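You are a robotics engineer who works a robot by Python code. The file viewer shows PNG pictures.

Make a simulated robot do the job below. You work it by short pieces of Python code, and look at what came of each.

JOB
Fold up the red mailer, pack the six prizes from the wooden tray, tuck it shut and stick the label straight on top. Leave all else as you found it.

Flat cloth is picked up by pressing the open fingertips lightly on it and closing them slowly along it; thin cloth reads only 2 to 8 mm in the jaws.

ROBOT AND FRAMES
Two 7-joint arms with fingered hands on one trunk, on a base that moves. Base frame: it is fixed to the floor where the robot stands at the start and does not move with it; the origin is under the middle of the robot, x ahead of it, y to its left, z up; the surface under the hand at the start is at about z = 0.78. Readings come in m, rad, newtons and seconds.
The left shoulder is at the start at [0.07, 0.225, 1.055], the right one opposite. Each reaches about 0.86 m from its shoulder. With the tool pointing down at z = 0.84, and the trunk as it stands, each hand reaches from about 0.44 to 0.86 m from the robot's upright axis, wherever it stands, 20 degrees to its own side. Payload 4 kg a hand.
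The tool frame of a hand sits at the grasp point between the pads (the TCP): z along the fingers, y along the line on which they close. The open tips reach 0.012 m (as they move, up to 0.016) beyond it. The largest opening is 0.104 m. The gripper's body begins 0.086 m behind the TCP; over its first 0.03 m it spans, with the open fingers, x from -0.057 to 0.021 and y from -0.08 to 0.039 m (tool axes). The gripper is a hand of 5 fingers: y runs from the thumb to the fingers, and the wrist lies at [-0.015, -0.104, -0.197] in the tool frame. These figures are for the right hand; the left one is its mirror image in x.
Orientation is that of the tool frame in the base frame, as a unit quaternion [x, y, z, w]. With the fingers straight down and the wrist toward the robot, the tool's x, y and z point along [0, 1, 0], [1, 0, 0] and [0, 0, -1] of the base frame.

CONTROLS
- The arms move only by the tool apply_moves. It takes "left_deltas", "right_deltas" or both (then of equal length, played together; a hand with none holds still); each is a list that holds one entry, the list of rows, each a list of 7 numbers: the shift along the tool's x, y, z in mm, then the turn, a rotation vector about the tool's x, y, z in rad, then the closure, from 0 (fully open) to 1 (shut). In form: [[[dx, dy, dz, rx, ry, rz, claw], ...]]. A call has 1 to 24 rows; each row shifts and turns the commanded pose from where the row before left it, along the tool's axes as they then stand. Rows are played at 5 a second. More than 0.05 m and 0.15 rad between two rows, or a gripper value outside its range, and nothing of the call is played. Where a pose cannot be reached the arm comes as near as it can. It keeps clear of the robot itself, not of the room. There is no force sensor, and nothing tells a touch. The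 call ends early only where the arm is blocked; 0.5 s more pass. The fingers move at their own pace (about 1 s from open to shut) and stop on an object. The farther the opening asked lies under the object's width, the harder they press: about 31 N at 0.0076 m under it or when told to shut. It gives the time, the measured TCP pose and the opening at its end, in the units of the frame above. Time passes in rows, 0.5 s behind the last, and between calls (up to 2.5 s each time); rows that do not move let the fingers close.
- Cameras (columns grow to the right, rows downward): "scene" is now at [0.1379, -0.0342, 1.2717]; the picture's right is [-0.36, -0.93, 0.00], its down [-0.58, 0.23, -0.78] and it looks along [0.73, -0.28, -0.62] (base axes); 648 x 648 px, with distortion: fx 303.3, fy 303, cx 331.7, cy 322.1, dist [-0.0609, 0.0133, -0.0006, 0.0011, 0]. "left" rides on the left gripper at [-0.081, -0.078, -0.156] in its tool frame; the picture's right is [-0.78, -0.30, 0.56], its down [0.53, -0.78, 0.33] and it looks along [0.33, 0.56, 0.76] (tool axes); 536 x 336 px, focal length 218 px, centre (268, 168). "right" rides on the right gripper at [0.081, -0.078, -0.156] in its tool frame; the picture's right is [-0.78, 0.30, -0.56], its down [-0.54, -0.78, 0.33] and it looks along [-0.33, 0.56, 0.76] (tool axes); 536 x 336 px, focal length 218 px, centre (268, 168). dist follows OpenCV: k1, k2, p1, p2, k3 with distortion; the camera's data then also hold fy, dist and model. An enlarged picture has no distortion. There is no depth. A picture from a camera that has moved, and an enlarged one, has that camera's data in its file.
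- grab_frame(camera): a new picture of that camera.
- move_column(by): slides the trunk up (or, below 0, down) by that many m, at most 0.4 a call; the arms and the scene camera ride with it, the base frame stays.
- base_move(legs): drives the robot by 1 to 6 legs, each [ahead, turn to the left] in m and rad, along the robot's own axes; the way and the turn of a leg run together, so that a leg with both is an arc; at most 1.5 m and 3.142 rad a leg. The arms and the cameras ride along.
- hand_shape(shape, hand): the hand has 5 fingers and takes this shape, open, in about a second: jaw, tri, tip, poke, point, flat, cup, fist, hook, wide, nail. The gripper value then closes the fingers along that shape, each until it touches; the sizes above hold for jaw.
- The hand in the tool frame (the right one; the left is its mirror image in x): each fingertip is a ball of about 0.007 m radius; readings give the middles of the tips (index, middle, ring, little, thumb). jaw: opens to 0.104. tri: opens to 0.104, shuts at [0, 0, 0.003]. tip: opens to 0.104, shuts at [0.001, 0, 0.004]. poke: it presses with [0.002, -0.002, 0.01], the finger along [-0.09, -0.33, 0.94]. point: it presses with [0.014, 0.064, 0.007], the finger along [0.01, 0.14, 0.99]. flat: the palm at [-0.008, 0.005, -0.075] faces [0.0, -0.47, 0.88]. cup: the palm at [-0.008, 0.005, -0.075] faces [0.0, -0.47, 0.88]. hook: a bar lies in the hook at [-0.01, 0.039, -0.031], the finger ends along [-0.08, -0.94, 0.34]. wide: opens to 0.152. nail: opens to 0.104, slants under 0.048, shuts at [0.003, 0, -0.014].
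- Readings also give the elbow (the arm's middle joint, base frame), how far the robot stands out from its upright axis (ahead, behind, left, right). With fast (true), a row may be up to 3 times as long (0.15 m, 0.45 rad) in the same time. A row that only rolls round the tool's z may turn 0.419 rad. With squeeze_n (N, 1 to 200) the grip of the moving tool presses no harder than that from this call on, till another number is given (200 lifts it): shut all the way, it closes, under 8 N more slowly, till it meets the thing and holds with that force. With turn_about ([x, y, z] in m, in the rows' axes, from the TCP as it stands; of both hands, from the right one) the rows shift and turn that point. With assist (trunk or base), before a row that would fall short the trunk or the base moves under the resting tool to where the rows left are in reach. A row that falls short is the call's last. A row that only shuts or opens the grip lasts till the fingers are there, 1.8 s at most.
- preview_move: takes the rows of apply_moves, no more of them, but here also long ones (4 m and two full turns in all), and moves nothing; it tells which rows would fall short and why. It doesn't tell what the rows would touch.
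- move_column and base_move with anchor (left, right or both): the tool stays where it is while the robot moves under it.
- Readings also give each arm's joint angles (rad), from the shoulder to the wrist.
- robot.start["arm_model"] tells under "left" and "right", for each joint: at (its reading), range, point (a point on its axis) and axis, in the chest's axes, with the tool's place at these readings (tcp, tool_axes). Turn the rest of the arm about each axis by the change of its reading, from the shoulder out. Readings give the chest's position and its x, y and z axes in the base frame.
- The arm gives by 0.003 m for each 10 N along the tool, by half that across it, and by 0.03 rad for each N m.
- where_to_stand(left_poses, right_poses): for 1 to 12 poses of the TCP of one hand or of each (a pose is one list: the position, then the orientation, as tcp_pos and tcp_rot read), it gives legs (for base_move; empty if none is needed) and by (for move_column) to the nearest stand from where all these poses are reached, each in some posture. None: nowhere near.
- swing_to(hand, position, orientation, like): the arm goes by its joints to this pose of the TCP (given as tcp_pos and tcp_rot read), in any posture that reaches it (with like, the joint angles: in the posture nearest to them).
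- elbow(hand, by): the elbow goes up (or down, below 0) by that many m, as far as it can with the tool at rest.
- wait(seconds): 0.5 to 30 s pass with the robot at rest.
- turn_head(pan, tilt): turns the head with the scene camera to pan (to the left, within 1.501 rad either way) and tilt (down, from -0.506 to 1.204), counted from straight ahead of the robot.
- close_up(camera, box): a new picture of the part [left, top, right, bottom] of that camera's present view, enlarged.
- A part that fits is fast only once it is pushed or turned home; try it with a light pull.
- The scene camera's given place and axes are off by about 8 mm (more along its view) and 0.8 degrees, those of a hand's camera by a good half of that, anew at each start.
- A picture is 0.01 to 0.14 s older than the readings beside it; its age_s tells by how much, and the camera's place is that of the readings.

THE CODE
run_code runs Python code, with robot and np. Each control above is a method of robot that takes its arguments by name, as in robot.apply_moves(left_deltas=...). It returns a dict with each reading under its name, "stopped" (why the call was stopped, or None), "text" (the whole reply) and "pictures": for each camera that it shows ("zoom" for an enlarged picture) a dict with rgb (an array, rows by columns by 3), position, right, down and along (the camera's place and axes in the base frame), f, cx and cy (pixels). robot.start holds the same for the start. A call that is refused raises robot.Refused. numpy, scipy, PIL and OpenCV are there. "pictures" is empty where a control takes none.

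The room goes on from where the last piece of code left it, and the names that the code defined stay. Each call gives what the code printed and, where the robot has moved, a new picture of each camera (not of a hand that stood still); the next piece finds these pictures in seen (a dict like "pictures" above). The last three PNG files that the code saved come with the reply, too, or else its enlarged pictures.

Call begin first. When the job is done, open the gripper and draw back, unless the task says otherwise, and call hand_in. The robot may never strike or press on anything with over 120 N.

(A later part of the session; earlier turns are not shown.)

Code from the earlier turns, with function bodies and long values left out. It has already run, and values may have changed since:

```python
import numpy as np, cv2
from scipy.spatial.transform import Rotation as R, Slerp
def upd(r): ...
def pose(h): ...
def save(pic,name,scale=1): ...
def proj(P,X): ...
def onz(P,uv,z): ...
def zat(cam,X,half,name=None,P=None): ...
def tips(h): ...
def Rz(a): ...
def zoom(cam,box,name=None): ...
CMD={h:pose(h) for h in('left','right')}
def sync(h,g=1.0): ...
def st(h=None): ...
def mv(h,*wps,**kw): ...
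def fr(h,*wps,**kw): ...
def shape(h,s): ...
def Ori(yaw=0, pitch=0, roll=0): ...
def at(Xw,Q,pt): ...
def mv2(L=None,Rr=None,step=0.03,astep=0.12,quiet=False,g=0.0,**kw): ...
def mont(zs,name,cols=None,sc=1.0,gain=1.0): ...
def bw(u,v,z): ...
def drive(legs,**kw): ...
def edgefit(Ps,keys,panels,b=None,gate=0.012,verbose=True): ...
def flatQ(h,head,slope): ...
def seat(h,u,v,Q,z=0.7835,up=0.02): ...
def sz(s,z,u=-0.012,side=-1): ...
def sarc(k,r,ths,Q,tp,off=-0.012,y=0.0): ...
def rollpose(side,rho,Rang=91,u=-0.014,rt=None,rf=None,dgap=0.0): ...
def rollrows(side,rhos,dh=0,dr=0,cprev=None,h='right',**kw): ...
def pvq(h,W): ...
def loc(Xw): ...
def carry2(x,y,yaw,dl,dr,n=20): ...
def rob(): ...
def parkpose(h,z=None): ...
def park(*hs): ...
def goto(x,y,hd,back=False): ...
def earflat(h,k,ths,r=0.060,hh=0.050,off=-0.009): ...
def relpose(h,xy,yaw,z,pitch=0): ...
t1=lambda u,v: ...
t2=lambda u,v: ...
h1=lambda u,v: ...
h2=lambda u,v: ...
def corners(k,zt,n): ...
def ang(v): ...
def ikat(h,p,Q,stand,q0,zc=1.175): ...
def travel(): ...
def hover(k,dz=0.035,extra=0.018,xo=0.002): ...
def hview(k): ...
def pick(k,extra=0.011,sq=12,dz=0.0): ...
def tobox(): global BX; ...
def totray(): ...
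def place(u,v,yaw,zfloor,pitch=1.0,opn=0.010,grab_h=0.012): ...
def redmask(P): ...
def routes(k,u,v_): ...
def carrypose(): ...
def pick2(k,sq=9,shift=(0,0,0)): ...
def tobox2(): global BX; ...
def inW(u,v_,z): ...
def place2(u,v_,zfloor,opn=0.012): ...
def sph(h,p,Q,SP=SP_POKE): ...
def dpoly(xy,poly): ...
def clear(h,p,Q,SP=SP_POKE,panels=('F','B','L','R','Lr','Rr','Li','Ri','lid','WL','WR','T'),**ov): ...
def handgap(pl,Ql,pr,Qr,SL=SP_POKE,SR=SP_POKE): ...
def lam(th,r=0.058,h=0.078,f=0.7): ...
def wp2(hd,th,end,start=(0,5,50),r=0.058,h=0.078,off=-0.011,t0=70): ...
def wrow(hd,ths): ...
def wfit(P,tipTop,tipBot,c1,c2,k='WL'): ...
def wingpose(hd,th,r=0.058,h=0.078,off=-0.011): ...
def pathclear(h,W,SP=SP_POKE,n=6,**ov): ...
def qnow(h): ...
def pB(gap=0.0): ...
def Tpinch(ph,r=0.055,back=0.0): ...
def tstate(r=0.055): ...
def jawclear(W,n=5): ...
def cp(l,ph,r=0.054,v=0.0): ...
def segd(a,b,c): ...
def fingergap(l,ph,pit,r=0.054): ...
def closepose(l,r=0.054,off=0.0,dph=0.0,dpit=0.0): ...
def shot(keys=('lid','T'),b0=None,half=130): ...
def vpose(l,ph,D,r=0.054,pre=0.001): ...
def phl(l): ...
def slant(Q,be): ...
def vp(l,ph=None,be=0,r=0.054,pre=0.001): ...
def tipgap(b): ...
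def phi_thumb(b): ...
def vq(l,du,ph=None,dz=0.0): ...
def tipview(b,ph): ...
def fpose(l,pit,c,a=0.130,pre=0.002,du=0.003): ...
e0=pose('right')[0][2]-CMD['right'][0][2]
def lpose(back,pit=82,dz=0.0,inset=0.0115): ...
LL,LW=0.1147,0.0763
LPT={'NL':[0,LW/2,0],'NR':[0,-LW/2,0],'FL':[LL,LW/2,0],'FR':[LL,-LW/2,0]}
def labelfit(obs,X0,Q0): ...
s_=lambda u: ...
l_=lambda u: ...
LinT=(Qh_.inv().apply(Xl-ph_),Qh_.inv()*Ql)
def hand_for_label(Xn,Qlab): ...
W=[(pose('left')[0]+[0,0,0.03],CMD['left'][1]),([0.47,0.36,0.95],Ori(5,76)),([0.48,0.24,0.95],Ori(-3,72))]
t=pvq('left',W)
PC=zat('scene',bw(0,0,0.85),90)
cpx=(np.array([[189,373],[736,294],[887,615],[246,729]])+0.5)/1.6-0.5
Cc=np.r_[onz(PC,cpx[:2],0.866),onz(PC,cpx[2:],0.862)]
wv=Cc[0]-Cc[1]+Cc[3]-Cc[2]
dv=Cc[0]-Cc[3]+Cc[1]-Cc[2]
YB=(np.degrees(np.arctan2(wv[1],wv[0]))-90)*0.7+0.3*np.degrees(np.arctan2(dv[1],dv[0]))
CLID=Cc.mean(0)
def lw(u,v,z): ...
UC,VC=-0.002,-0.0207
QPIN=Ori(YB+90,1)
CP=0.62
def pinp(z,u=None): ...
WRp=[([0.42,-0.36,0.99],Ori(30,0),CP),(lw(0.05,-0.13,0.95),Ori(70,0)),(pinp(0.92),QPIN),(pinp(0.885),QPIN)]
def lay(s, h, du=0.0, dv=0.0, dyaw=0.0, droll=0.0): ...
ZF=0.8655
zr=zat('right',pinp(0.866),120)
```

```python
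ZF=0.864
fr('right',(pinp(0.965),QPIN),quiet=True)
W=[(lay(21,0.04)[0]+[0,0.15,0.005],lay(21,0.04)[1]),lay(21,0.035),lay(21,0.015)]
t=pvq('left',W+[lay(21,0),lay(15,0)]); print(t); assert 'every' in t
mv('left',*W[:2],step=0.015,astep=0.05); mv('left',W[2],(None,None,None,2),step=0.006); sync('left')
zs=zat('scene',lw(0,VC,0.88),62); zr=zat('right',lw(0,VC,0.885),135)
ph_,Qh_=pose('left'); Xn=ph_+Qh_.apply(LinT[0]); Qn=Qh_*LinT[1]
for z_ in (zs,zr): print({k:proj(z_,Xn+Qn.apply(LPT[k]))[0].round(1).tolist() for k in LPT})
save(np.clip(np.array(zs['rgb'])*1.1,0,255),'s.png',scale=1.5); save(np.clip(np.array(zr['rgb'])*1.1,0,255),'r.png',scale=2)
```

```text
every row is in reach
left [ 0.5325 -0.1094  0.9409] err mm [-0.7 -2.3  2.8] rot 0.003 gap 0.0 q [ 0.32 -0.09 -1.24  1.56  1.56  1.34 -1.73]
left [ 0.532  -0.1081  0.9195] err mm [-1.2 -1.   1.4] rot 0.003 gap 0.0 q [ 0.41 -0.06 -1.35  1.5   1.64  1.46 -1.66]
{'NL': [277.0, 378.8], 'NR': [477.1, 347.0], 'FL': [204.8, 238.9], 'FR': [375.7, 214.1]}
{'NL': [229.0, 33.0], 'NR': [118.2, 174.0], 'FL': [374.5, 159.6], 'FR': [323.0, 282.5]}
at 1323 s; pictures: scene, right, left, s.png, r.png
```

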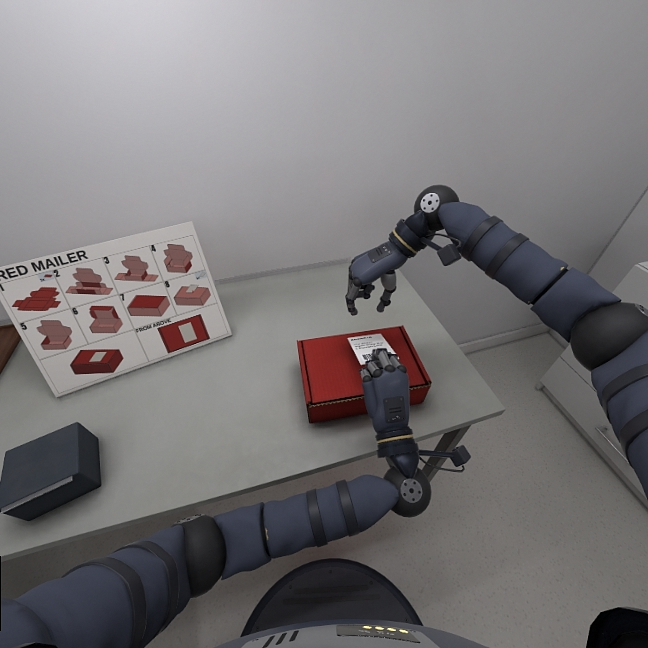

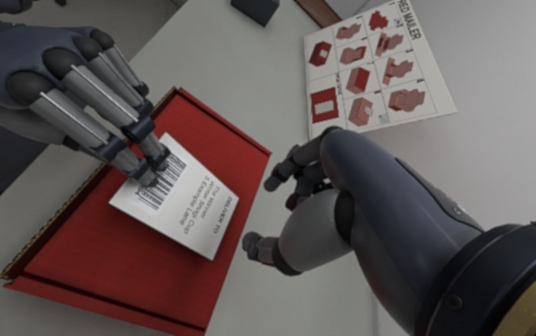

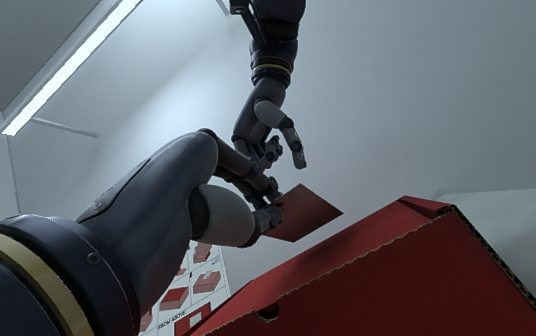

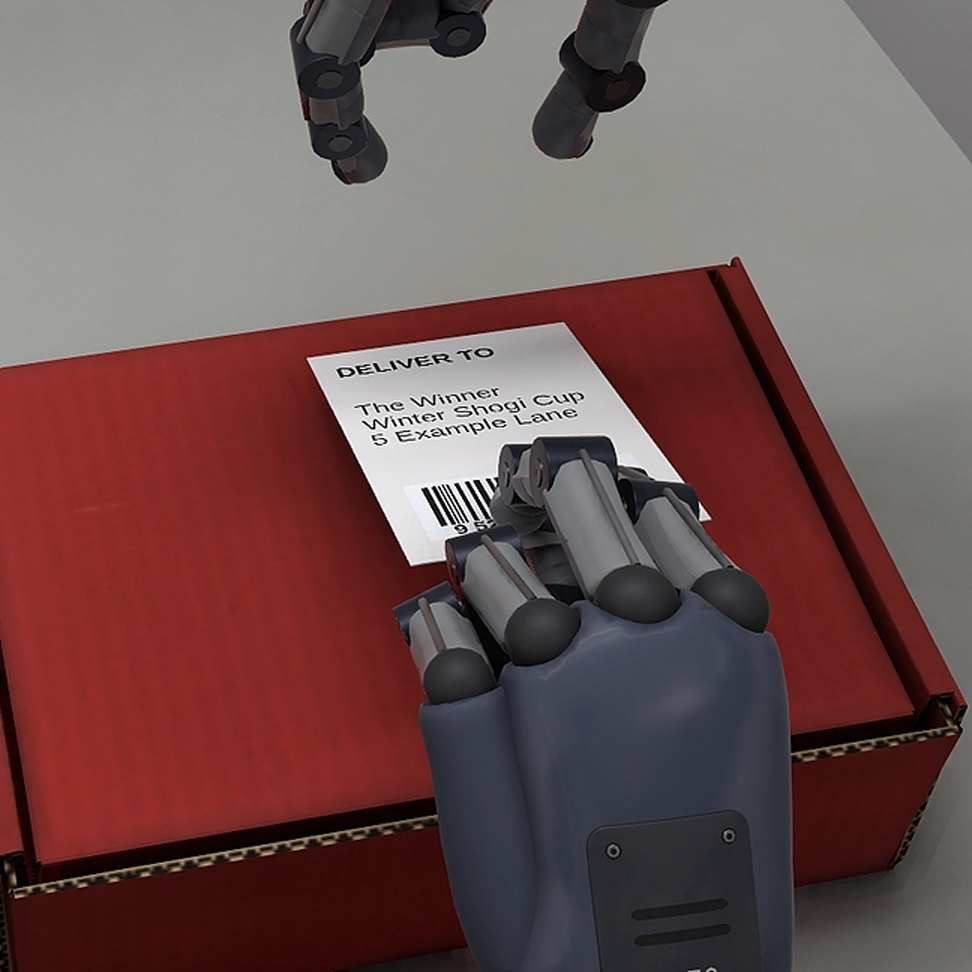

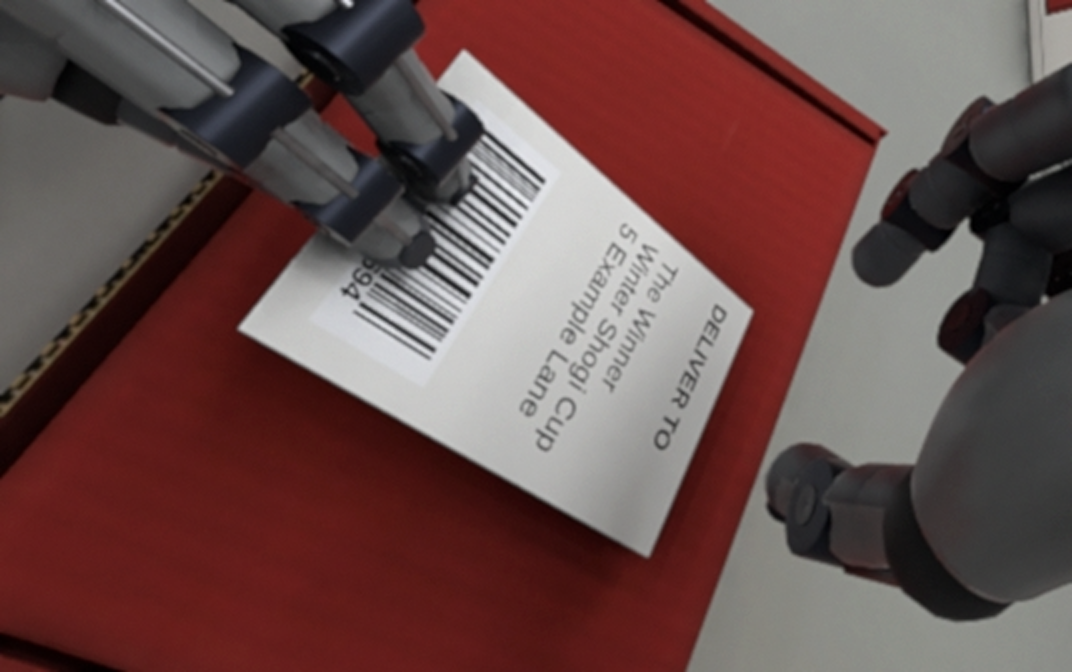

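```python
s_=lambda u:(np.array(u)+0.5)/1.5-0.5; r_=lambda u:(np.array(u)+0.5)/2-0.5
oS=[(zs,s_([307,357]),'FL'),(zs,s_([565,322]),'FR'),(zs,s_([413,566]),'NL'),(zs,s_([711,519]),'NR')]
oR=[(zr,r_([463,50]),'NL'),(zr,r_([238,328]),'NR'),(zr,r_([753,312]),'FL'),(zr,r_([649,557]),'FR')]
print('nominal',Xn.round(4),Qn.as_euler('ZYX',degrees=True).round(1),YB)
for o in (oS,oR,oS+oR):
    X_,Q_=labelfit(o,Xn,Qn); F_=X_+Q_.apply([LL,0,0]); print('  far edge in lid frame',Rz(np.radians(-YB)).apply(F_-CLID)[:2].round(4),round(F_[2],4))
for P_,a_,b_ in ((zs,s_([0,368]),s_([706,268])),(zr,r_([878,140]),r_([686,670]))):
    E=onz(P_,np.array([a_,b_]),0.866); d_=E[0]-E[1]; print('lid back edge yaw',np.degrees(np.arctan2(d_[1],d_[0]))-90,Rz(np.radians(-YB)).apply(E-CLID)[:,0].round(4))
save(np.zeros((8,8,3)),'m.png')
```

```text
nominal [ 0.5276 -0.1078  0.9215] [-5.3 20.9  0.1] -5.339272300523297
res [0.3 0.3 0.3 0.3]
near-edge centre [ 0.5293 -0.1077  0.9202] yaw,pitch,roll [-5.8 21.  -0. ]
  far edge in lid frame [ 0.0559 -0.0224] 0.879
res [0.1 0.  0.1 0.1]
near-edge centre [ 0.5265 -0.105   0.925 ] yaw,pitch,roll [-5.9 20.9 -0.4]
  far edge in lid frame [ 0.053  -0.0202] 0.8841
res [0.7 0.8 1.  0.3 0.3 0.5 0.5 0.8]
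near-edge centre [ 0.5262 -0.1055  0.925 ] yaw,pitch,roll [-5.8 21.2 -0. ]
  far edge in lid frame [ 0.0526 -0.0205] 0.8836
lid back edge yaw -5.528437364176426 [0.0808 0.0801]
lid back edge yaw -4.946659951024657 [0.0809 0.0823]
at 1323 s; pictures: m.png
```

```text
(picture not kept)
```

```python
def layc(s,h): return lay(s,h,du=0.001,dyaw=0.5)
def tipimg(): return zoom('left',[255,165,375,240])
i0=tipimg()
mv('left',layc(19,0.005),(None,None,None,1),step=0.004)
ims=[i0]
for h in (0.001,-0.002,-0.005):
    mv('left',layc(19,h)+(None,1),(None,None,None,2)); ims.append(tipimg())
mont(ims,'m.png',cols=2,sc=1.2,gain=1.5)
```

```text
left [ 0.5338 -0.1071  0.9049] err mm [1.  0.9 0.4] rot 0.005 gap 0.0 q [ 0.49 -0.05 -1.46  1.43  1.7   1.56 -1.58]
left [ 0.5344 -0.1064  0.9008] err mm [1.6 1.6 0.3] rot 0.005 gap 0.0 q [ 0.5  -0.05 -1.48  1.42  1.71  1.58 -1.57]
left [ 0.5341 -0.1079  0.8982] err mm [1.3 0.1 0.7] rot 0.006 gap 0.0 q [ 0.5  -0.05 -1.48  1.41  1.7   1.58 -1.56]
left [ 0.5317 -0.107   0.8951] err mm [-1.1  1.   0.6] rot 0.006 gap 0.0 q [ 0.49 -0.05 -1.48  1.4   1.7   1.58 -1.55]
at 1327 s; pictures: scene, left, m.png
```

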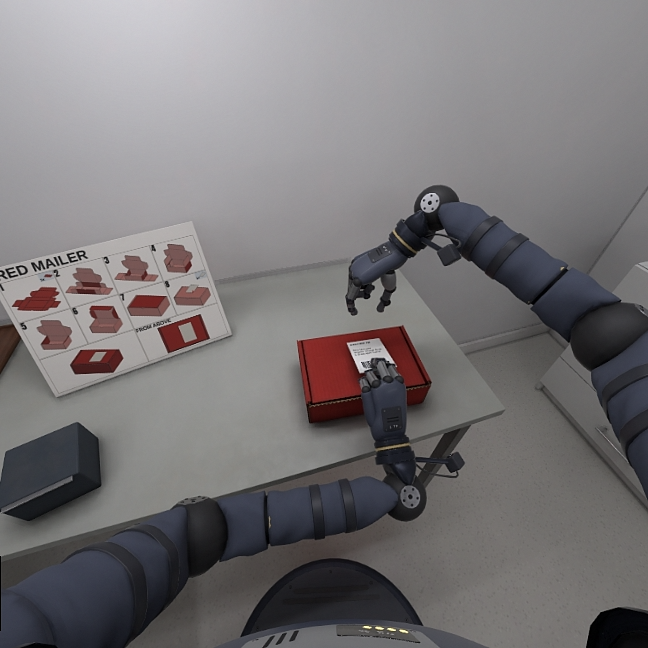

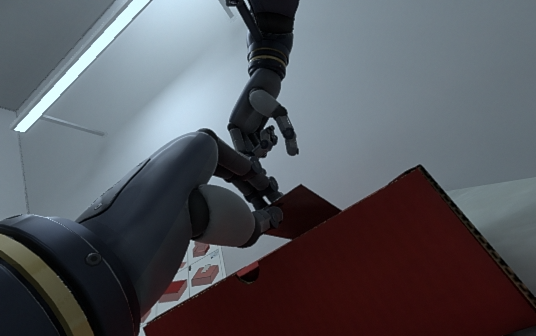

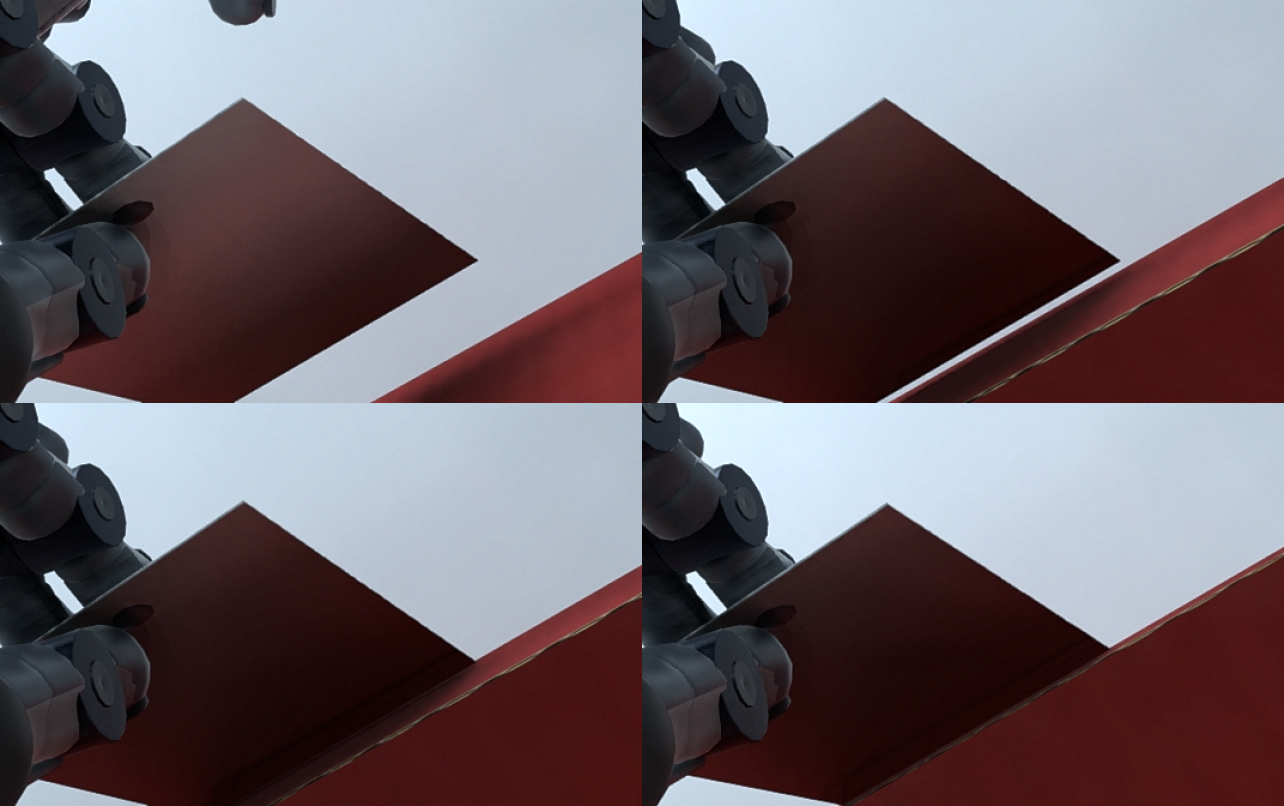

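```python
W=[(pinp(0.90),QPIN),(pinp(0.886),QPIN)]; t=pvq('right',W+[(pinp(0.875),QPIN)]); print(t); assert 'every' in t
fr('right',*W,step=0.015); mv('right',(None,None,None,2),quiet=True)
print(Rz(np.radians(-YB)).apply(tips('right')[[0,4]]-CLID).round(4))
zs=zat('scene',lw(0,VC,0.87),62); zr=zat('right',lw(0,VC,0.875),190)
save(np.clip(np.array(zs['rgb'])*1.1,0,255),'s.png',scale=1.5); save(np.clip(np.array(zr['rgb'])*1.1,0,255),'r.png',scale=2)
```

```text
every row is in reach
right [ 0.6285 -0.1168  0.8851] err mm [ 1.1 -0.8 -0.9] rot 0.01 gap 0.0395 q [ 1.2   0.46 -1.18  1.15  1.78 -1.33 -1.16]
[[ 0.0489  0.0054  0.0175]
 [ 0.0485 -0.0499  0.0179]]
at 1329 s; pictures: scene, right, s.png, r.png
```

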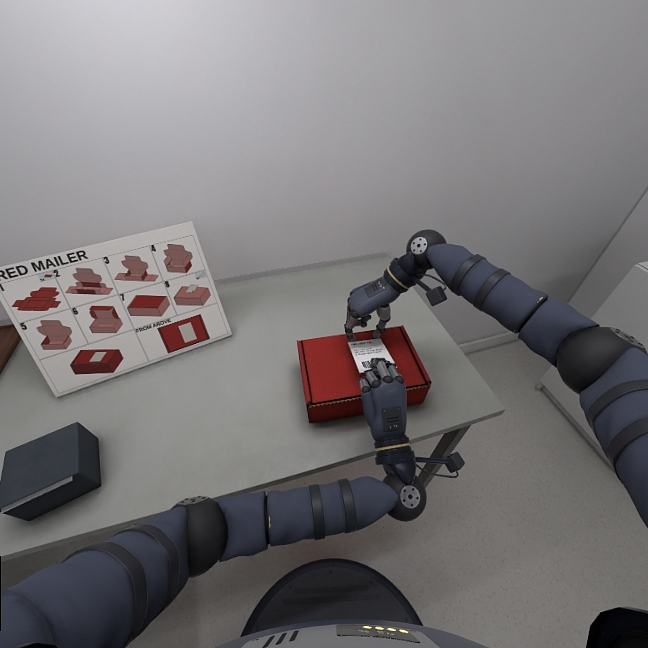

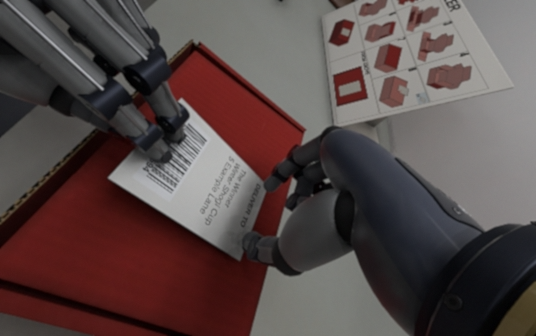

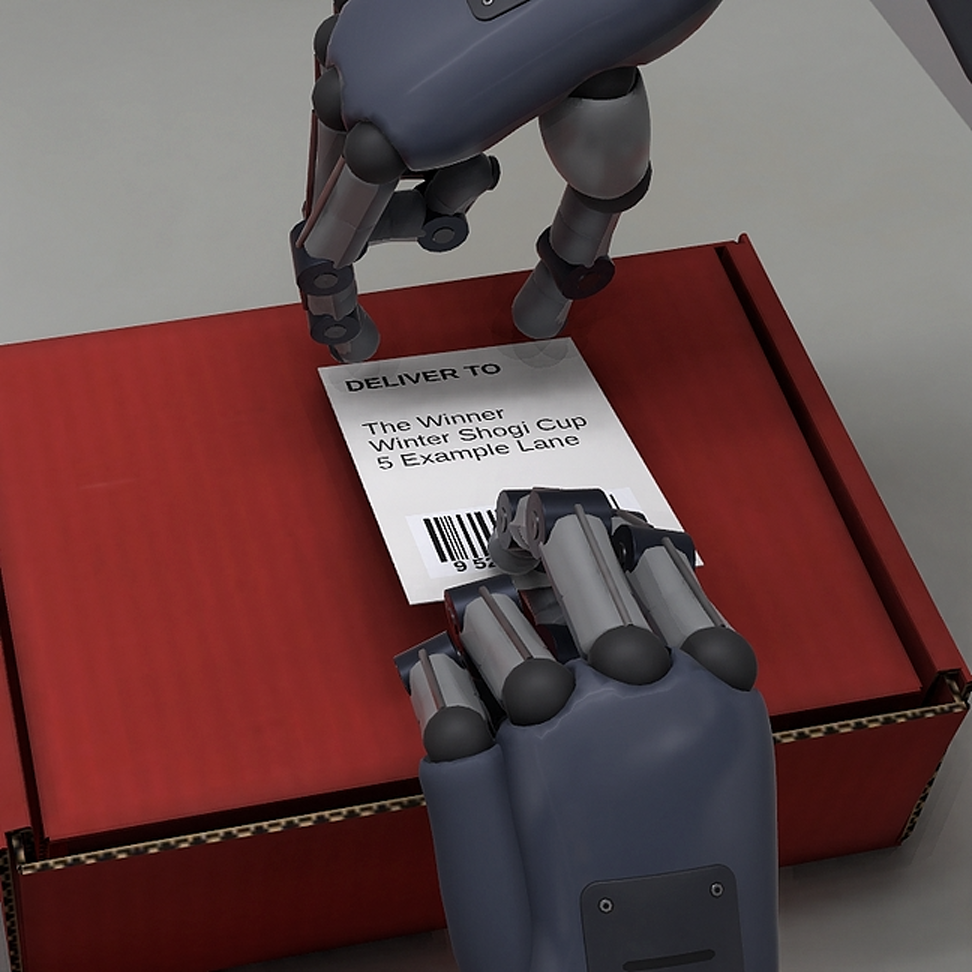

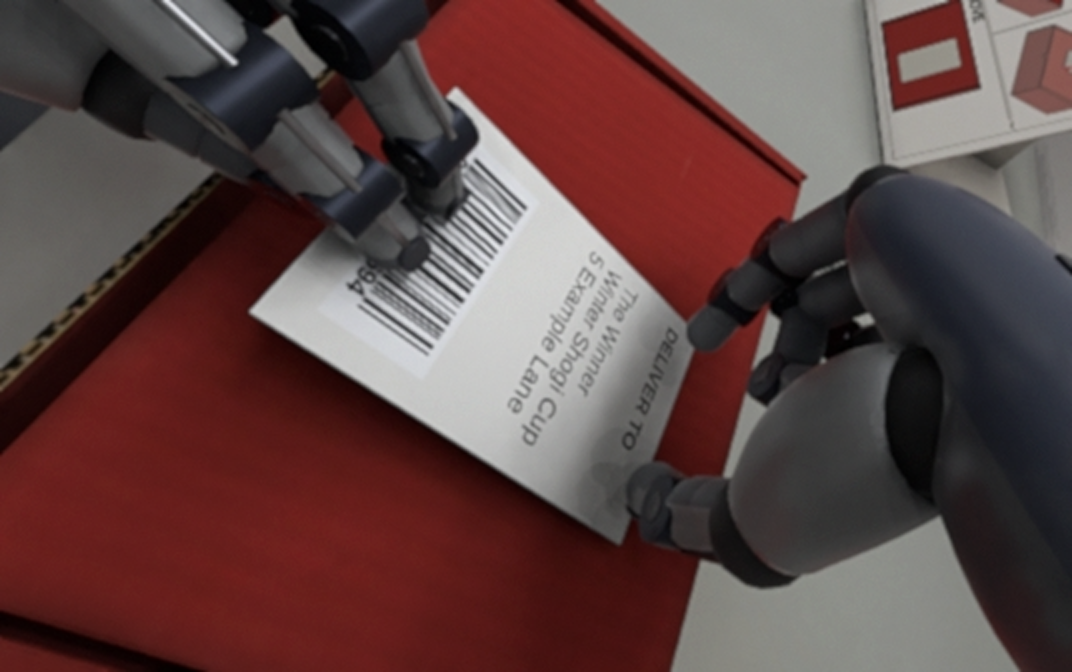

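```python
E=onz(zs,np.array([s_([317,367]),s_([571,337])]),0.8645); d_=E[0]-E[1]; yl=np.degrees(np.arctan2(d_[1],d_[0]))-90
E2=onz(zs,np.array([s_([0,346]),s_([716,245])]),0.866); d2=E2[0]-E2[1]; yb=np.degrees(np.arctan2(d2[1],d2[0]))-90
El=Rz(np.radians(-YB)).apply(E-CLID); print('label',yl,'lid',yb,El.round(4),np.linalg.norm(d_))
assert abs(yl-yb)<1.2
up=El[:,0].mean()-0.011
mv('right',(pinp(0.884,up),QPIN),(pinp(0.880,up),QPIN),(None,None,None,1),step=0.003,quiet=True)
e0=pose('right')[0][2]-0.880
for z_ in (0.8785,0.877,0.8755):
    mv('right',(pinp(z_,up),QPIN,None,1),(None,None,None,2),quiet=True); e=pose('right')[0][2]-z_; print(z_,round(e*1000,1),round(e0*1000,1),tips('right')[[0,4],2].round(4))
    if e-e0>0.0015: break
i1=tipimg(); zr0=zat('right',lw(0,VC,0.875),190)
mont([i1,zr0],'m.png',sc=1.5,gain=1.3)
```

```text
label -7.530010501089862 lid -5.574500017593294 [[ 0.0562  0.0148  0.0005]
 [ 0.0533 -0.0614  0.0005]] 0.07623818862010154
Traceback (most recent call last):
  File "code222", line 4, in <module>
    assert abs(yl-yb)<1.2
           ^^^^^^^^^^^^^^
AssertionError
at 1329 s; pictures: none, as the robot has not moved
```

```python
from scipy import ndimage as ndi
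def edgeline(P,a,b,ch=1,half=6,n=40):
    im=np.asarray(P['rgb'])[...,ch].astype(float); a=np.array(a,float); b=np.array(b,float); t=(b-a)/np.linalg.norm(b-a); nrm=np.array([-t[1],t[0]]); pts=[]
    for s in np.linspace(0.05,0.95,n):
        c=a+(b-a)*s; o=np.arange(-half,half+0.01,0.25); q=c+o[:,None]*nrm
        v=ndi.map_coordinates(im,[q[:,1],q[:,0]],order=1); g=np.abs(np.gradient(ndi.gaussian_filter1d(v,2))); g=np.maximum(g-0.5*g.max(),0)
        pts.append(c+nrm*(g@o)/g.sum())
    pts=np.array(pts)
    for it in range(2):
        m=pts.mean(0); u,s_v,vt=np.linalg.svd(pts-m); r=(pts-m)@vt[1]; pts=pts[np.abs(r)<max(2*r.std(),0.15)]
    m=pts.mean(0); d=np.linalg.svd(pts-m)[2][0]; d*=np.sign(d@t); return m+d*((a-m)@d),m+d*((b-m)@d)
def inter(l1,l2):
    A=np.c_[l1[1]-l1[0],l2[0]-l2[1]]; s=np.linalg.solve(A,l2[0]-l1[0]); return l1[0]+s[0]*(l1[1]-l1[0])
def eyaw(P,l,z): E=onz(P,np.array(l),z); d=E[0]-E[1]; return np.degrees(np.arctan2(d[1],d[0]))-90
lf=edgeline(zs,s_([317,367]),s_([571,337]),half=4); ll=edgeline(zs,s_([317,367]),s_([411,603]),half=4); lr=edgeline(zs,s_([571,337]),s_([680,524]),half=4)
lb=edgeline(zs,s_([5,345]),s_([290,305]),half=4); lb2=edgeline(zs,s_([600,261]),s_([712,245]),half=4)
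print('far',eyaw(zs,lf,0.8645),'lid back',eyaw(zs,(lb[0],lb2[1]),0.866))
ph_,Qh_=pose('left'); Xn=ph_+Qh_.apply(LinT[0]); Qn=Qh_*LinT[1]
oS=[(zs,inter(lf,ll),'FL'),(zs,inter(lf,lr),'FR'),(zs,s_([411,603]),'NL'),(zs,s_([704,566]),'NR')]
oR=[(zr,r_([456,87]),'NL'),(zr,r_([248,313]),'NR'),(zr,r_([620,546]),'FR')]
print(Qn.as_euler('ZYX',degrees=True).round(1))
for o in (oS,oR,oS+oR): X_,Q_=labelfit(o,Xn,Qn)
save(np.zeros((8,8,3)),'m.png')
```

```text
far -7.228608170928922 lid back -5.422450960979262
[-5.1 19.2 -0.2]
res [0.2 0.2 0.2 0.2]
near-edge centre [ 0.5276 -0.1067  0.8959] yaw,pitch,roll [-7.  17.1  0.5]
res [0. 0. 0.]
near-edge centre [ 0.5238 -0.1058  0.9014] yaw,pitch,roll [-7.  17.2  0. ]
res [0.2 0.4 0.5 0.8 0.5 0.6 0.6]
near-edge centre [ 0.5242 -0.1052  0.9005] yaw,pitch,roll [-7.  17.2  0.5]
at 1329 s; pictures: m.png
```

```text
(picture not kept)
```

```python
def measure_label():
    ph_,Qh_=pose('left'); Xn=ph_+Qh_.apply(LinT[0]); Qn=Qh_*LinT[1]
    P=zat('scene',lw(0,VC,0.87),62); im=np.asarray(P['rgb']).astype(float)
    c={k:proj(P,Xn+Qn.apply(LPT[k]))[0] for k in LPT}
    f=edgeline(P,c['FL'],c['FR'],half=7); l=edgeline(P,c['FL'],c['NL'],half=7); r=edgeline(P,c['FR'],c['FR']+(c['NR']-c['FR'])*0.75,half=7)
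    f=edgeline(P,inter(f,l),inter(f,r),half=3)
    n=edgeline(P,c['NL'],c['NL']+(c['NR']-c['NL'])*0.08,half=7,n=8)
    X_,Q_=labelfit([(P,inter(f,l),'FL'),(P,inter(f,r),'FR'),(P,inter(l,(n[0],n[0]+c['NR']-c['NL'])),'NL')],Xn,Qn)
    F_=X_+Q_.apply([LL,0,0]); print('far yaw direct %.2f'%eyaw(P,f,F_[2]),'far edge',Rz(np.radians(-YB)).apply(F_-CLID)[:2].round(4),round(F_[2],4)); return P
mv('right',(pinp(0.905),QPIN),step=0.01,quiet=True)
def layc(s,h,dy=0.5): return lay(s,h,du=0.001,dyaw=dy)
mv('left',layc(19,0.005),(None,None,None,2),step=0.003)
P=measure_label(); i1=tipimg(); mont([P,i1],'m.png',sc=1.6,gain=1.2)
```

```text
left [ 0.5338 -0.1076  0.9049] err mm [1.  0.4 0.4] rot 0.005 gap 0.0 q [ 0.5  -0.05 -1.47  1.43  1.7   1.57 -1.58]
res [0. 0. 0.]
near-edge centre [ 0.5272 -0.1063  0.9075] yaw,pitch,roll [-7.1 18.9 -0.3]
far yaw direct -6.77 far edge [ 0.0551 -0.0237] 0.8704
at 1331 s; pictures: scene, right, left, m.png
```

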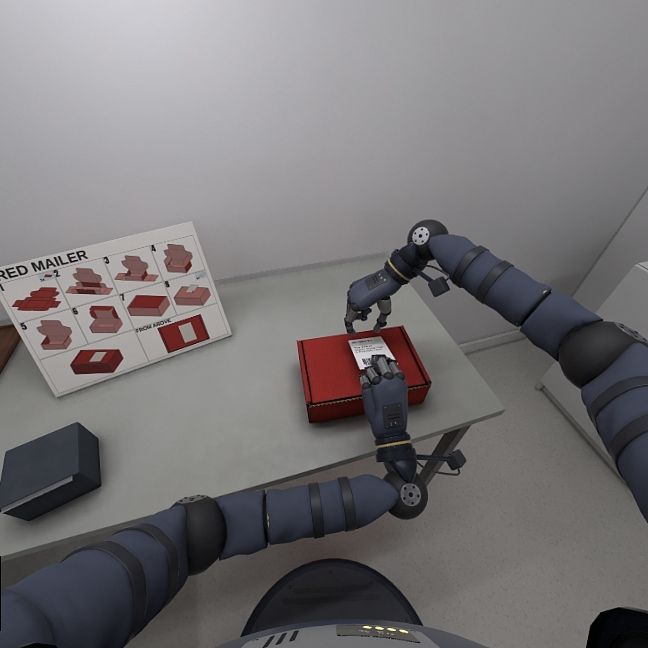

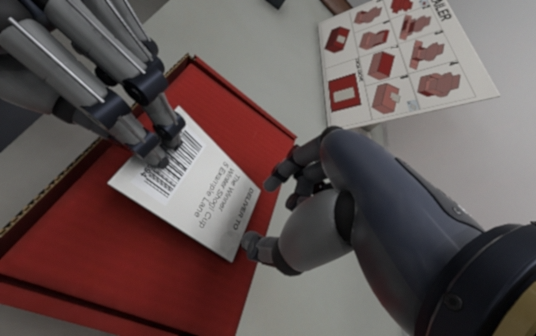

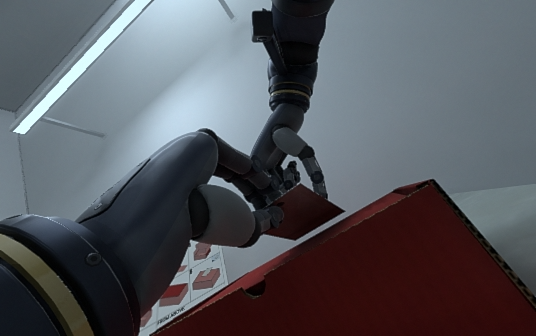

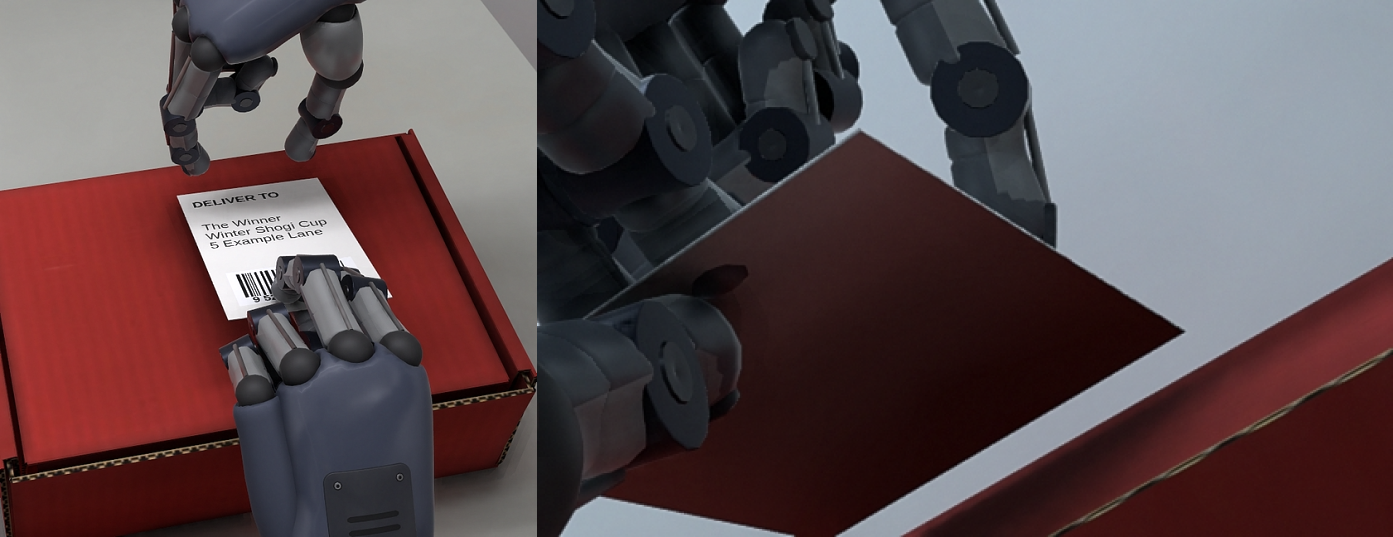

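```python
def layc(s,h): return lay(s,h,du=0.001,dv=0.003,dyaw=2.1)
mv('left',layc(19,0.005)+(None,2),(None,None,None,2),quiet=True); P=measure_label()
mv('left',layc(19,0.002)+(None,1),layc(19,0.0)+(None,1),layc(19,-0.002)+(None,1),(None,None,None,2)); P=measure_label()
i1=tipimg(); mont([P,i1],'m.png',sc=1.6,gain=1.2)
```

```text
res [0. 0. 0.]
near-edge centre [ 0.5239 -0.1061  0.9138] yaw,pitch,roll [-3.1 19.3  1.6]
far yaw direct -4.87 far edge [ 0.0515 -0.0162] 0.8758
left [ 0.5329 -0.107   0.8982] err mm [-0.   0.9  0.7] rot 0.006 gap 0.0 q [ 0.48 -0.08 -1.47  1.39  1.69  1.59 -1.57]
res [0. 0. 0.]
near-edge centre [ 0.5254 -0.1056  0.9037] yaw,pitch,roll [-5.  19.  -0.1]
far yaw direct -4.90 far edge [ 0.0533 -0.0192] 0.8663
at 1333 s; pictures: scene, left, m.png
```

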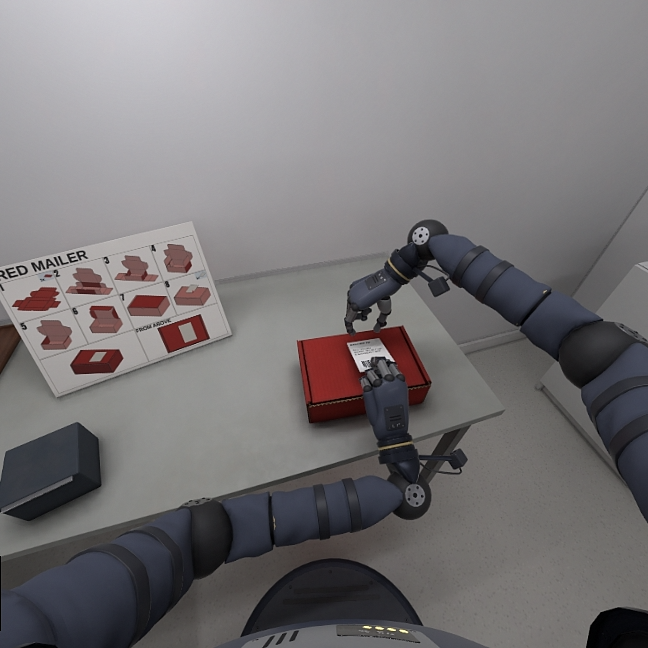

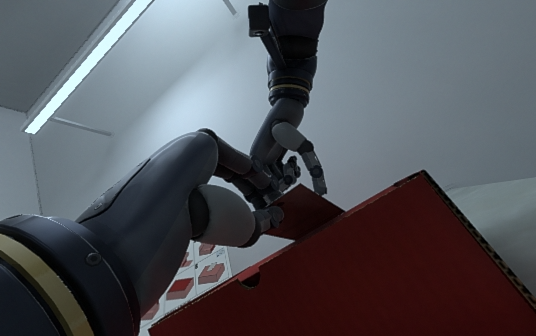

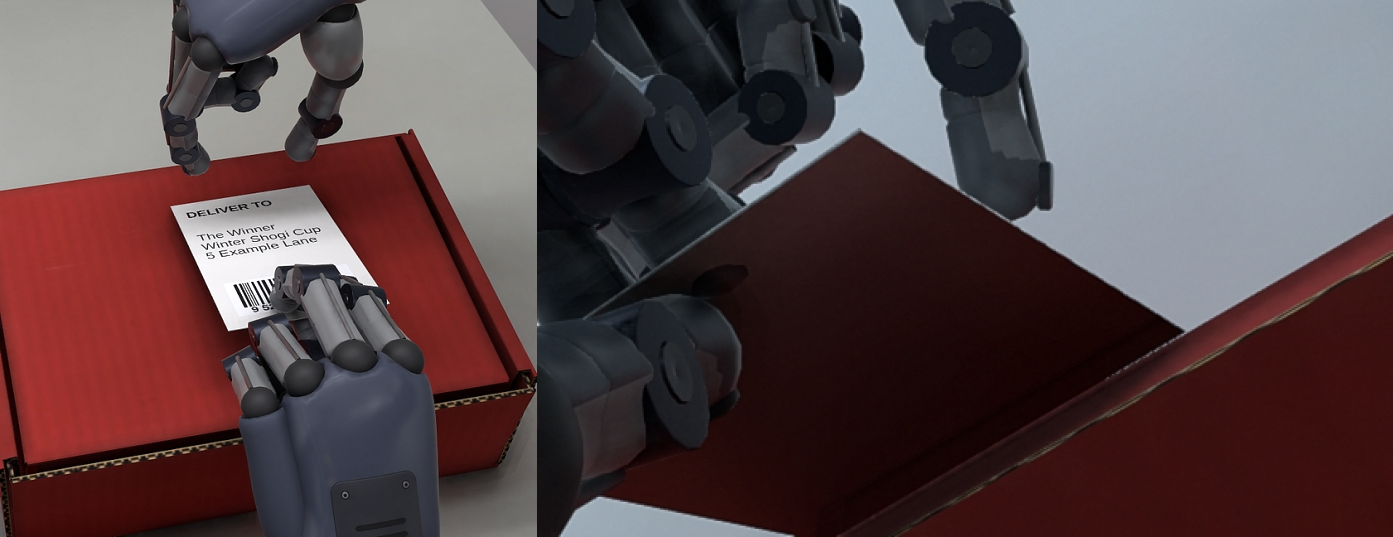

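```python
up=0.0455
mv('right',(pinp(0.886,up),QPIN),step=0.006,quiet=True); mv('right',(pinp(0.882,up),QPIN),(None,None,None,2),quiet=True)
e0=pose('right')[0][2]-0.882
for z_ in (0.880,0.8785,0.877):
    mv('right',(pinp(z_,up),QPIN,None,1),(None,None,None,2),quiet=True); e=pose('right')[0][2]-z_; print(z_,round(e*1000,1),round(e0*1000,1),Rz(np.radians(-YB)).apply(tips('right')[[0,4]]-CLID).round(4).tolist())
i1=tipimg(); zr0=zat('right',lw(0,VC,0.875),190); zs=zat('scene',lw(0,VC,0.87),62)
mont([zs,zr0,i1],'m.png',sc=1.25,gain=1.2)
```

```text
0.88 1.5 1.3 [[0.0466, 0.0057, 0.014], [0.0466, -0.0496, 0.0142]]
0.8785 0.9 1.3 [[0.0454, 0.006, 0.0118], [0.0452, -0.0481, 0.0127]]
0.877 2.1 1.3 [[0.0458, 0.0064, 0.0116], [0.0457, -0.0482, 0.012]]
at 1337 s; pictures: scene, right, m.png
```

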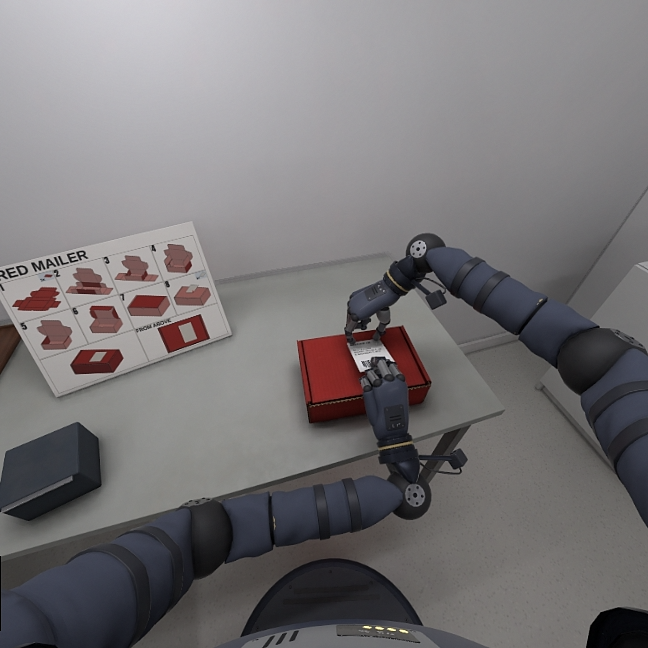

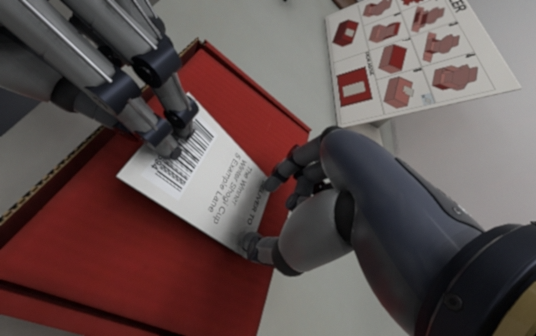

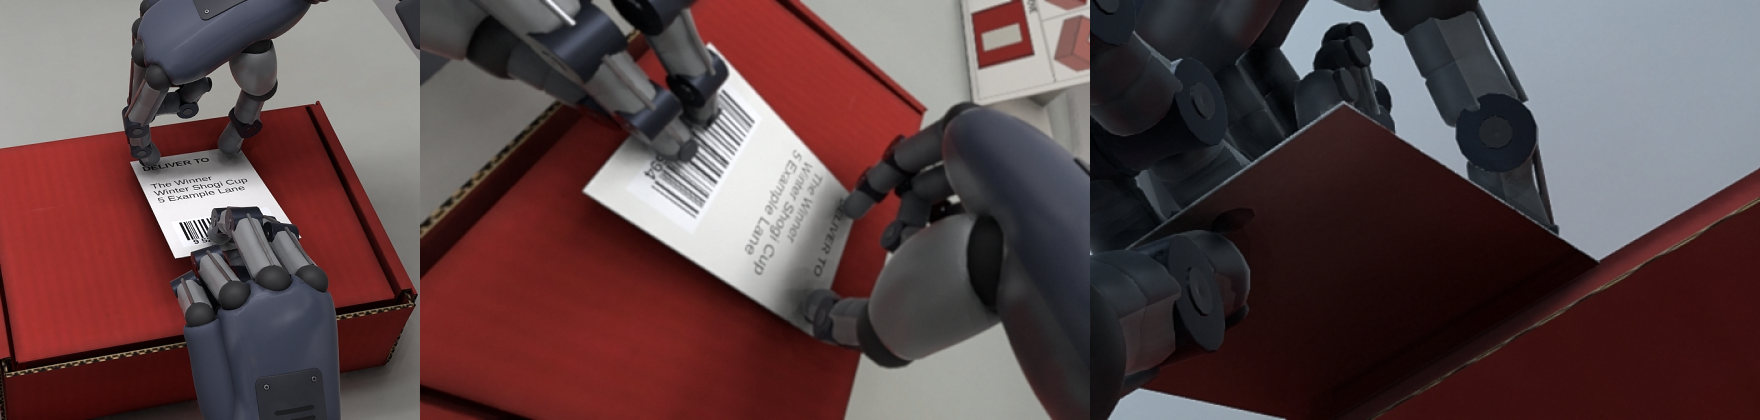

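```python
CO=0.86; THL=np.array([0,-(0.0075+0.052*(1-CO)),0.003])
Fu,Fv=0.0545,-0.0198
def thumbpose(s,pit,back=0.0,dz=0.0):
    sr=np.radians(s); u=Fu-0.1067*np.cos(sr)-0.0072*np.sin(sr)-back; z=0.8645+0.1067*np.sin(sr)-0.0072*np.cos(sr)+dz
    Q=Ori(YB,pit); return at(lw(u,Fv,z),Q,THL),Q
print('thumb now',Rz(np.radians(-YB)).apply(tips('left')[4]-CLID).round(4),'plan',Rz(np.radians(-YB)).apply(thumbpose(19,73)[0]+thumbpose(19,73)[1].apply(THL)-CLID).round(4), 'cmd err',pose('left')[0]-CMD['left'][0], CMD['left'][1].as_euler('ZYX',degrees=True))
p,Q=CMD['left']
WLf=[(p+Q.apply([0,0.004,0]),Q,CO,3),(None,None,None,2)]
WL2=[thumbpose(s,pit)+(None,1) for s,pit in ((17,70),(16,66),(15,62),(14,58),(13,54),(12,51),(11,48))]
WL3=[thumbpose(11,48,back=bk)+(None,1) for bk in (0.003,0.006,0.009,0.012,0.015,0.018,0.022,0.028,0.035)]
t=pvq('left',[w[:3] for w in WLf[:1]+WL2+WL3[-1:]]); print(t); assert 'every' in t
mv2(WLf,[(pinp(0.8762,up),QPIN,None,3),(None,None,None,2)])
mv2(WL2+[(None,None,None,1)],[(pinp(0.8748,up),QPIN,None,7),(None,None,None,1)])
za=zat('scene',lw(0,VC,0.87),62); zr0=zat('right',lw(0,VC,0.875),190); mont([za,zr0],'m.png',sc=1.6,gain=1.2)
print(Rz(np.radians(-YB)).apply(tips('left')[[0,4]]-CLID).round(4))
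```

```text
thumb now [-0.0471 -0.0203  0.0271] plan [-0.0487 -0.0198  0.0284] cmd err [-0.00020874  0.00112824  0.0008239 ] [ 85.23312187  -2.26152205 106.53917116]
every row is in reach
left [ 0.5337 -0.1081  0.9016] err mm [-0.3  0.1  0.3] rot 0.006 gap 0.0163 q [ 0.49 -0.08 -1.46  1.39  1.69  1.59 -1.57]
right [ 0.6251 -0.1153  0.8792] err mm [-0.5  0.6  3. ] rot 0.008 gap 0.0409 q [ 1.19  0.47 -1.2   1.15  1.79 -1.32 -1.18]
left [ 0.536  -0.1063  0.8915] err mm [-0.6  0.3  0.7] rot 0.006 gap 0.0157 q [ 0.61 -0.05 -1.45  1.64  2.24  1.7  -1.73]
right [ 0.6253 -0.1154  0.8788] err mm [-0.3  0.5  4. ] rot 0.008 gap 0.0405 q [ 1.19  0.47 -1.2   1.15  1.78 -1.32 -1.18]
[[-0.0327 -0.0277  0.0356]
 [-0.0533 -0.0194  0.0146]]
at 1341 s; pictures: scene, left, m.png
```

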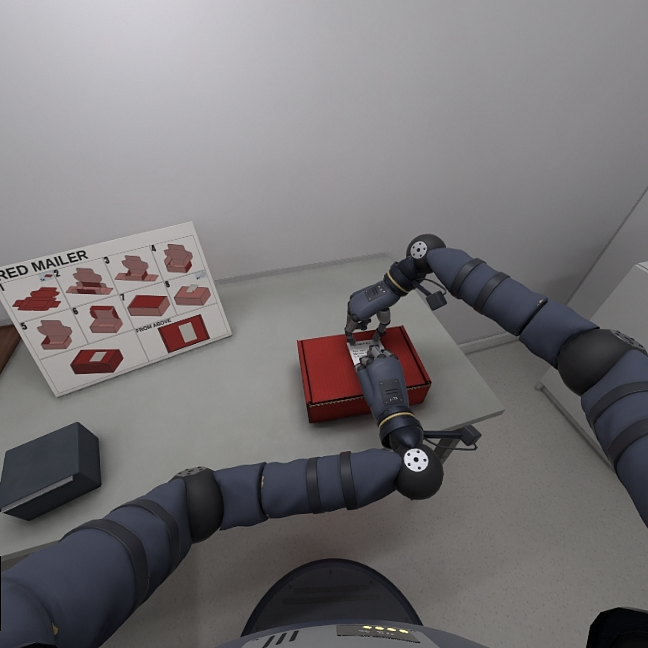

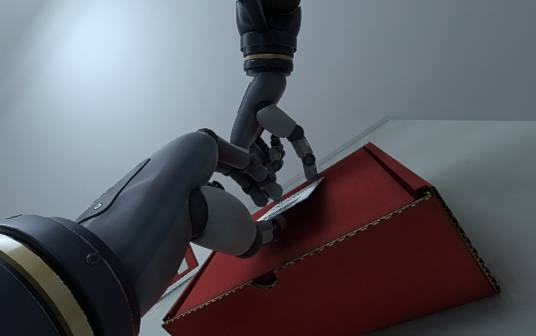

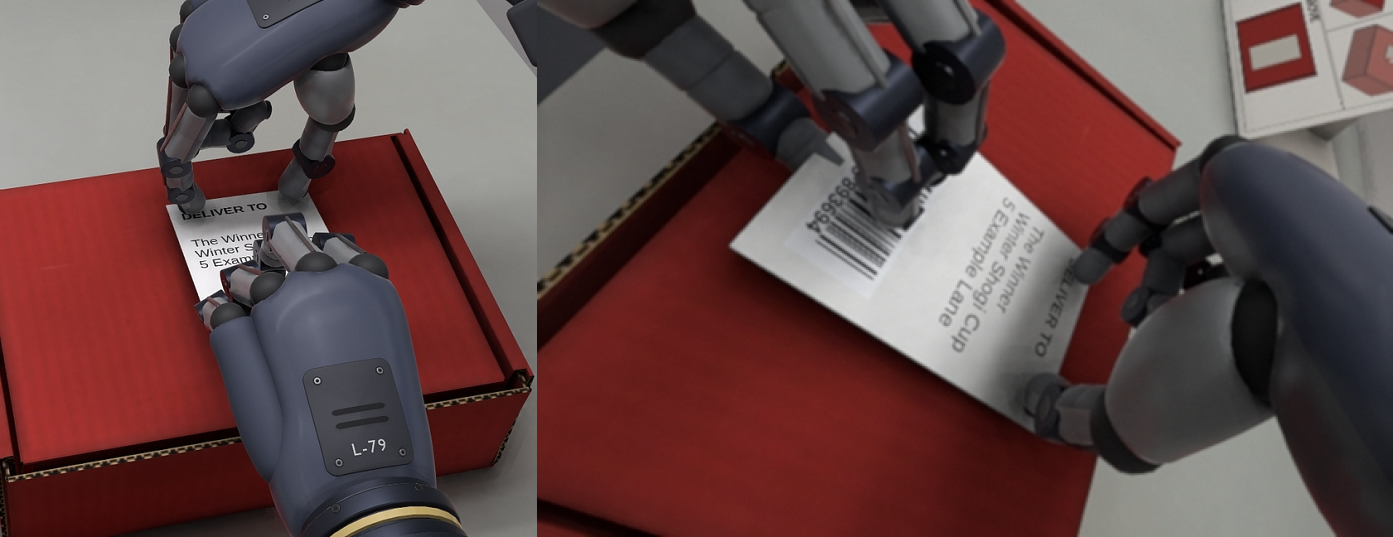

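```python
st()
print(WL3)
print(pvq('left',WL3))
```

```text
left [ 0.536  -0.1063  0.8915] err mm [-0.6  0.3  0.7] rot 0.006 gap 0.0157 q [ 0.61 -0.05 -1.45  1.64  2.24  1.7  -1.73]
right [ 0.6253 -0.1154  0.8788] err mm [-0.3  0.5  4. ] rot 0.008 gap 0.0405 q [ 1.19  0.47 -1.2   1.15  1.78 -1.32 -1.18]
[(array([ 0.53363116, -0.10637035,  0.89078268]), Rotation.from_matrix(array([[ 9.30530662e-02,  6.66227349e-01,  7.39920432e-01],
                            [ 9.95661151e-01, -6.22646546e-02, -6.91519047e-02],
                            [-5.55111512e-17,  7.43144825e-01, -6.69130606e-01]])), None, 1), (array([ 0.53064418, -0.1060912 ,  0.89078268]), Rotation.from_matrix(array([[ 9.30530662e-02,  6.66227349e-01,  7.39920432e-01],
                            [ 9.95661151e-01, -6.22646546e-02, -6.91519047e-02],
                            [-5.55111512e-17,  7.43144825e-01, -6.69130606e-01]])), None, 1), (array([ 0.5276572 , -0.10581204,  0.89078268]), Rotation.from_matrix(array([[ 9.30530662e-02,  6.66227349e-01,  7.39920432e-01],
                            [ 9.95661151e-01, -6.22646546e-02, -6.91519047e-02],
                            [-5.55111512e-17,  7.43144825e-01, -6.69130606e-01]])), None, 1), (array([ 0.52467021, -0.10553288,  0.89078268]), Rotation.from_matrix(array([[ 9.30530662e-02,  6.66227349e-01,  7.39920432e-01],
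                            [ 9.95661151e-01, -6.22646546e-02, -6.91519047e-02],
                            [-5.55111512e-17,  7.43144825e-01, -6.69130606e-01]])), None, 1), (array([ 0.52168323, -0.10525372,  0.89078268]), Rotation.from_matrix(array([[ 9.30530662e-02,  6.66227349e-01,  7.39920432e-01],
                            [ 9.95661151e-01, -6.22646546e-02, -6.91519047e-02],
                            [-5.55111512e-17,  7.43144825e-01, -6.69130606e-01]])), None, 1), (array([ 0.51869625, -0.10497456,  0.89078268]), Rotation.from_matrix(array([[ 9.30530662e-02,  6.66227349e-01,  7.39920432e-01],
                            [ 9.95661151e-01, -6.22646546e-02, -6.91519047e-02],
                            [-5.55111512e-17,  7.43144825e-01, -6.69130606e-01]])), None, 1), (array([ 0.5147136 , -0.10460235,  0.89078268]), Rotation.from_matrix(array([[ 9.30530662e-02,  6.66227349e-01,  7.39920432e-01],
                            [ 9.95661151e-01, -6.22646546e-02, -6.91519047e-02],
                            [-5.55111512e-17,  7.43144825e-01, -6.69130606e-01]])), None, 1), (array([ 0.50873964, -0.10404403,  0.89078268]), Rotation.from_matrix(array([[ 9.30530662e-02,  6.66227349e-01,  7.39920432e-01],
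                            [ 9.95661151e-01, -6.22646546e-02, -6.91519047e-02],
                            [-5.55111512e-17,  7.43144825e-01, -6.69130606e-01]])), None, 1), (array([ 0.50177001, -0.10339266,  0.89078268]), Rotation.from_matrix(array([[ 9.30530662e-02,  6.66227349e-01,  7.39920432e-01],
                            [ 9.95661151e-01, -6.22646546e-02, -6.91519047e-02],
                            [-5.55111512e-17,  7.43144825e-01, -6.69130606e-01]])), None, 1)]
every row is in reach
at 1341 s; pictures: scene
```

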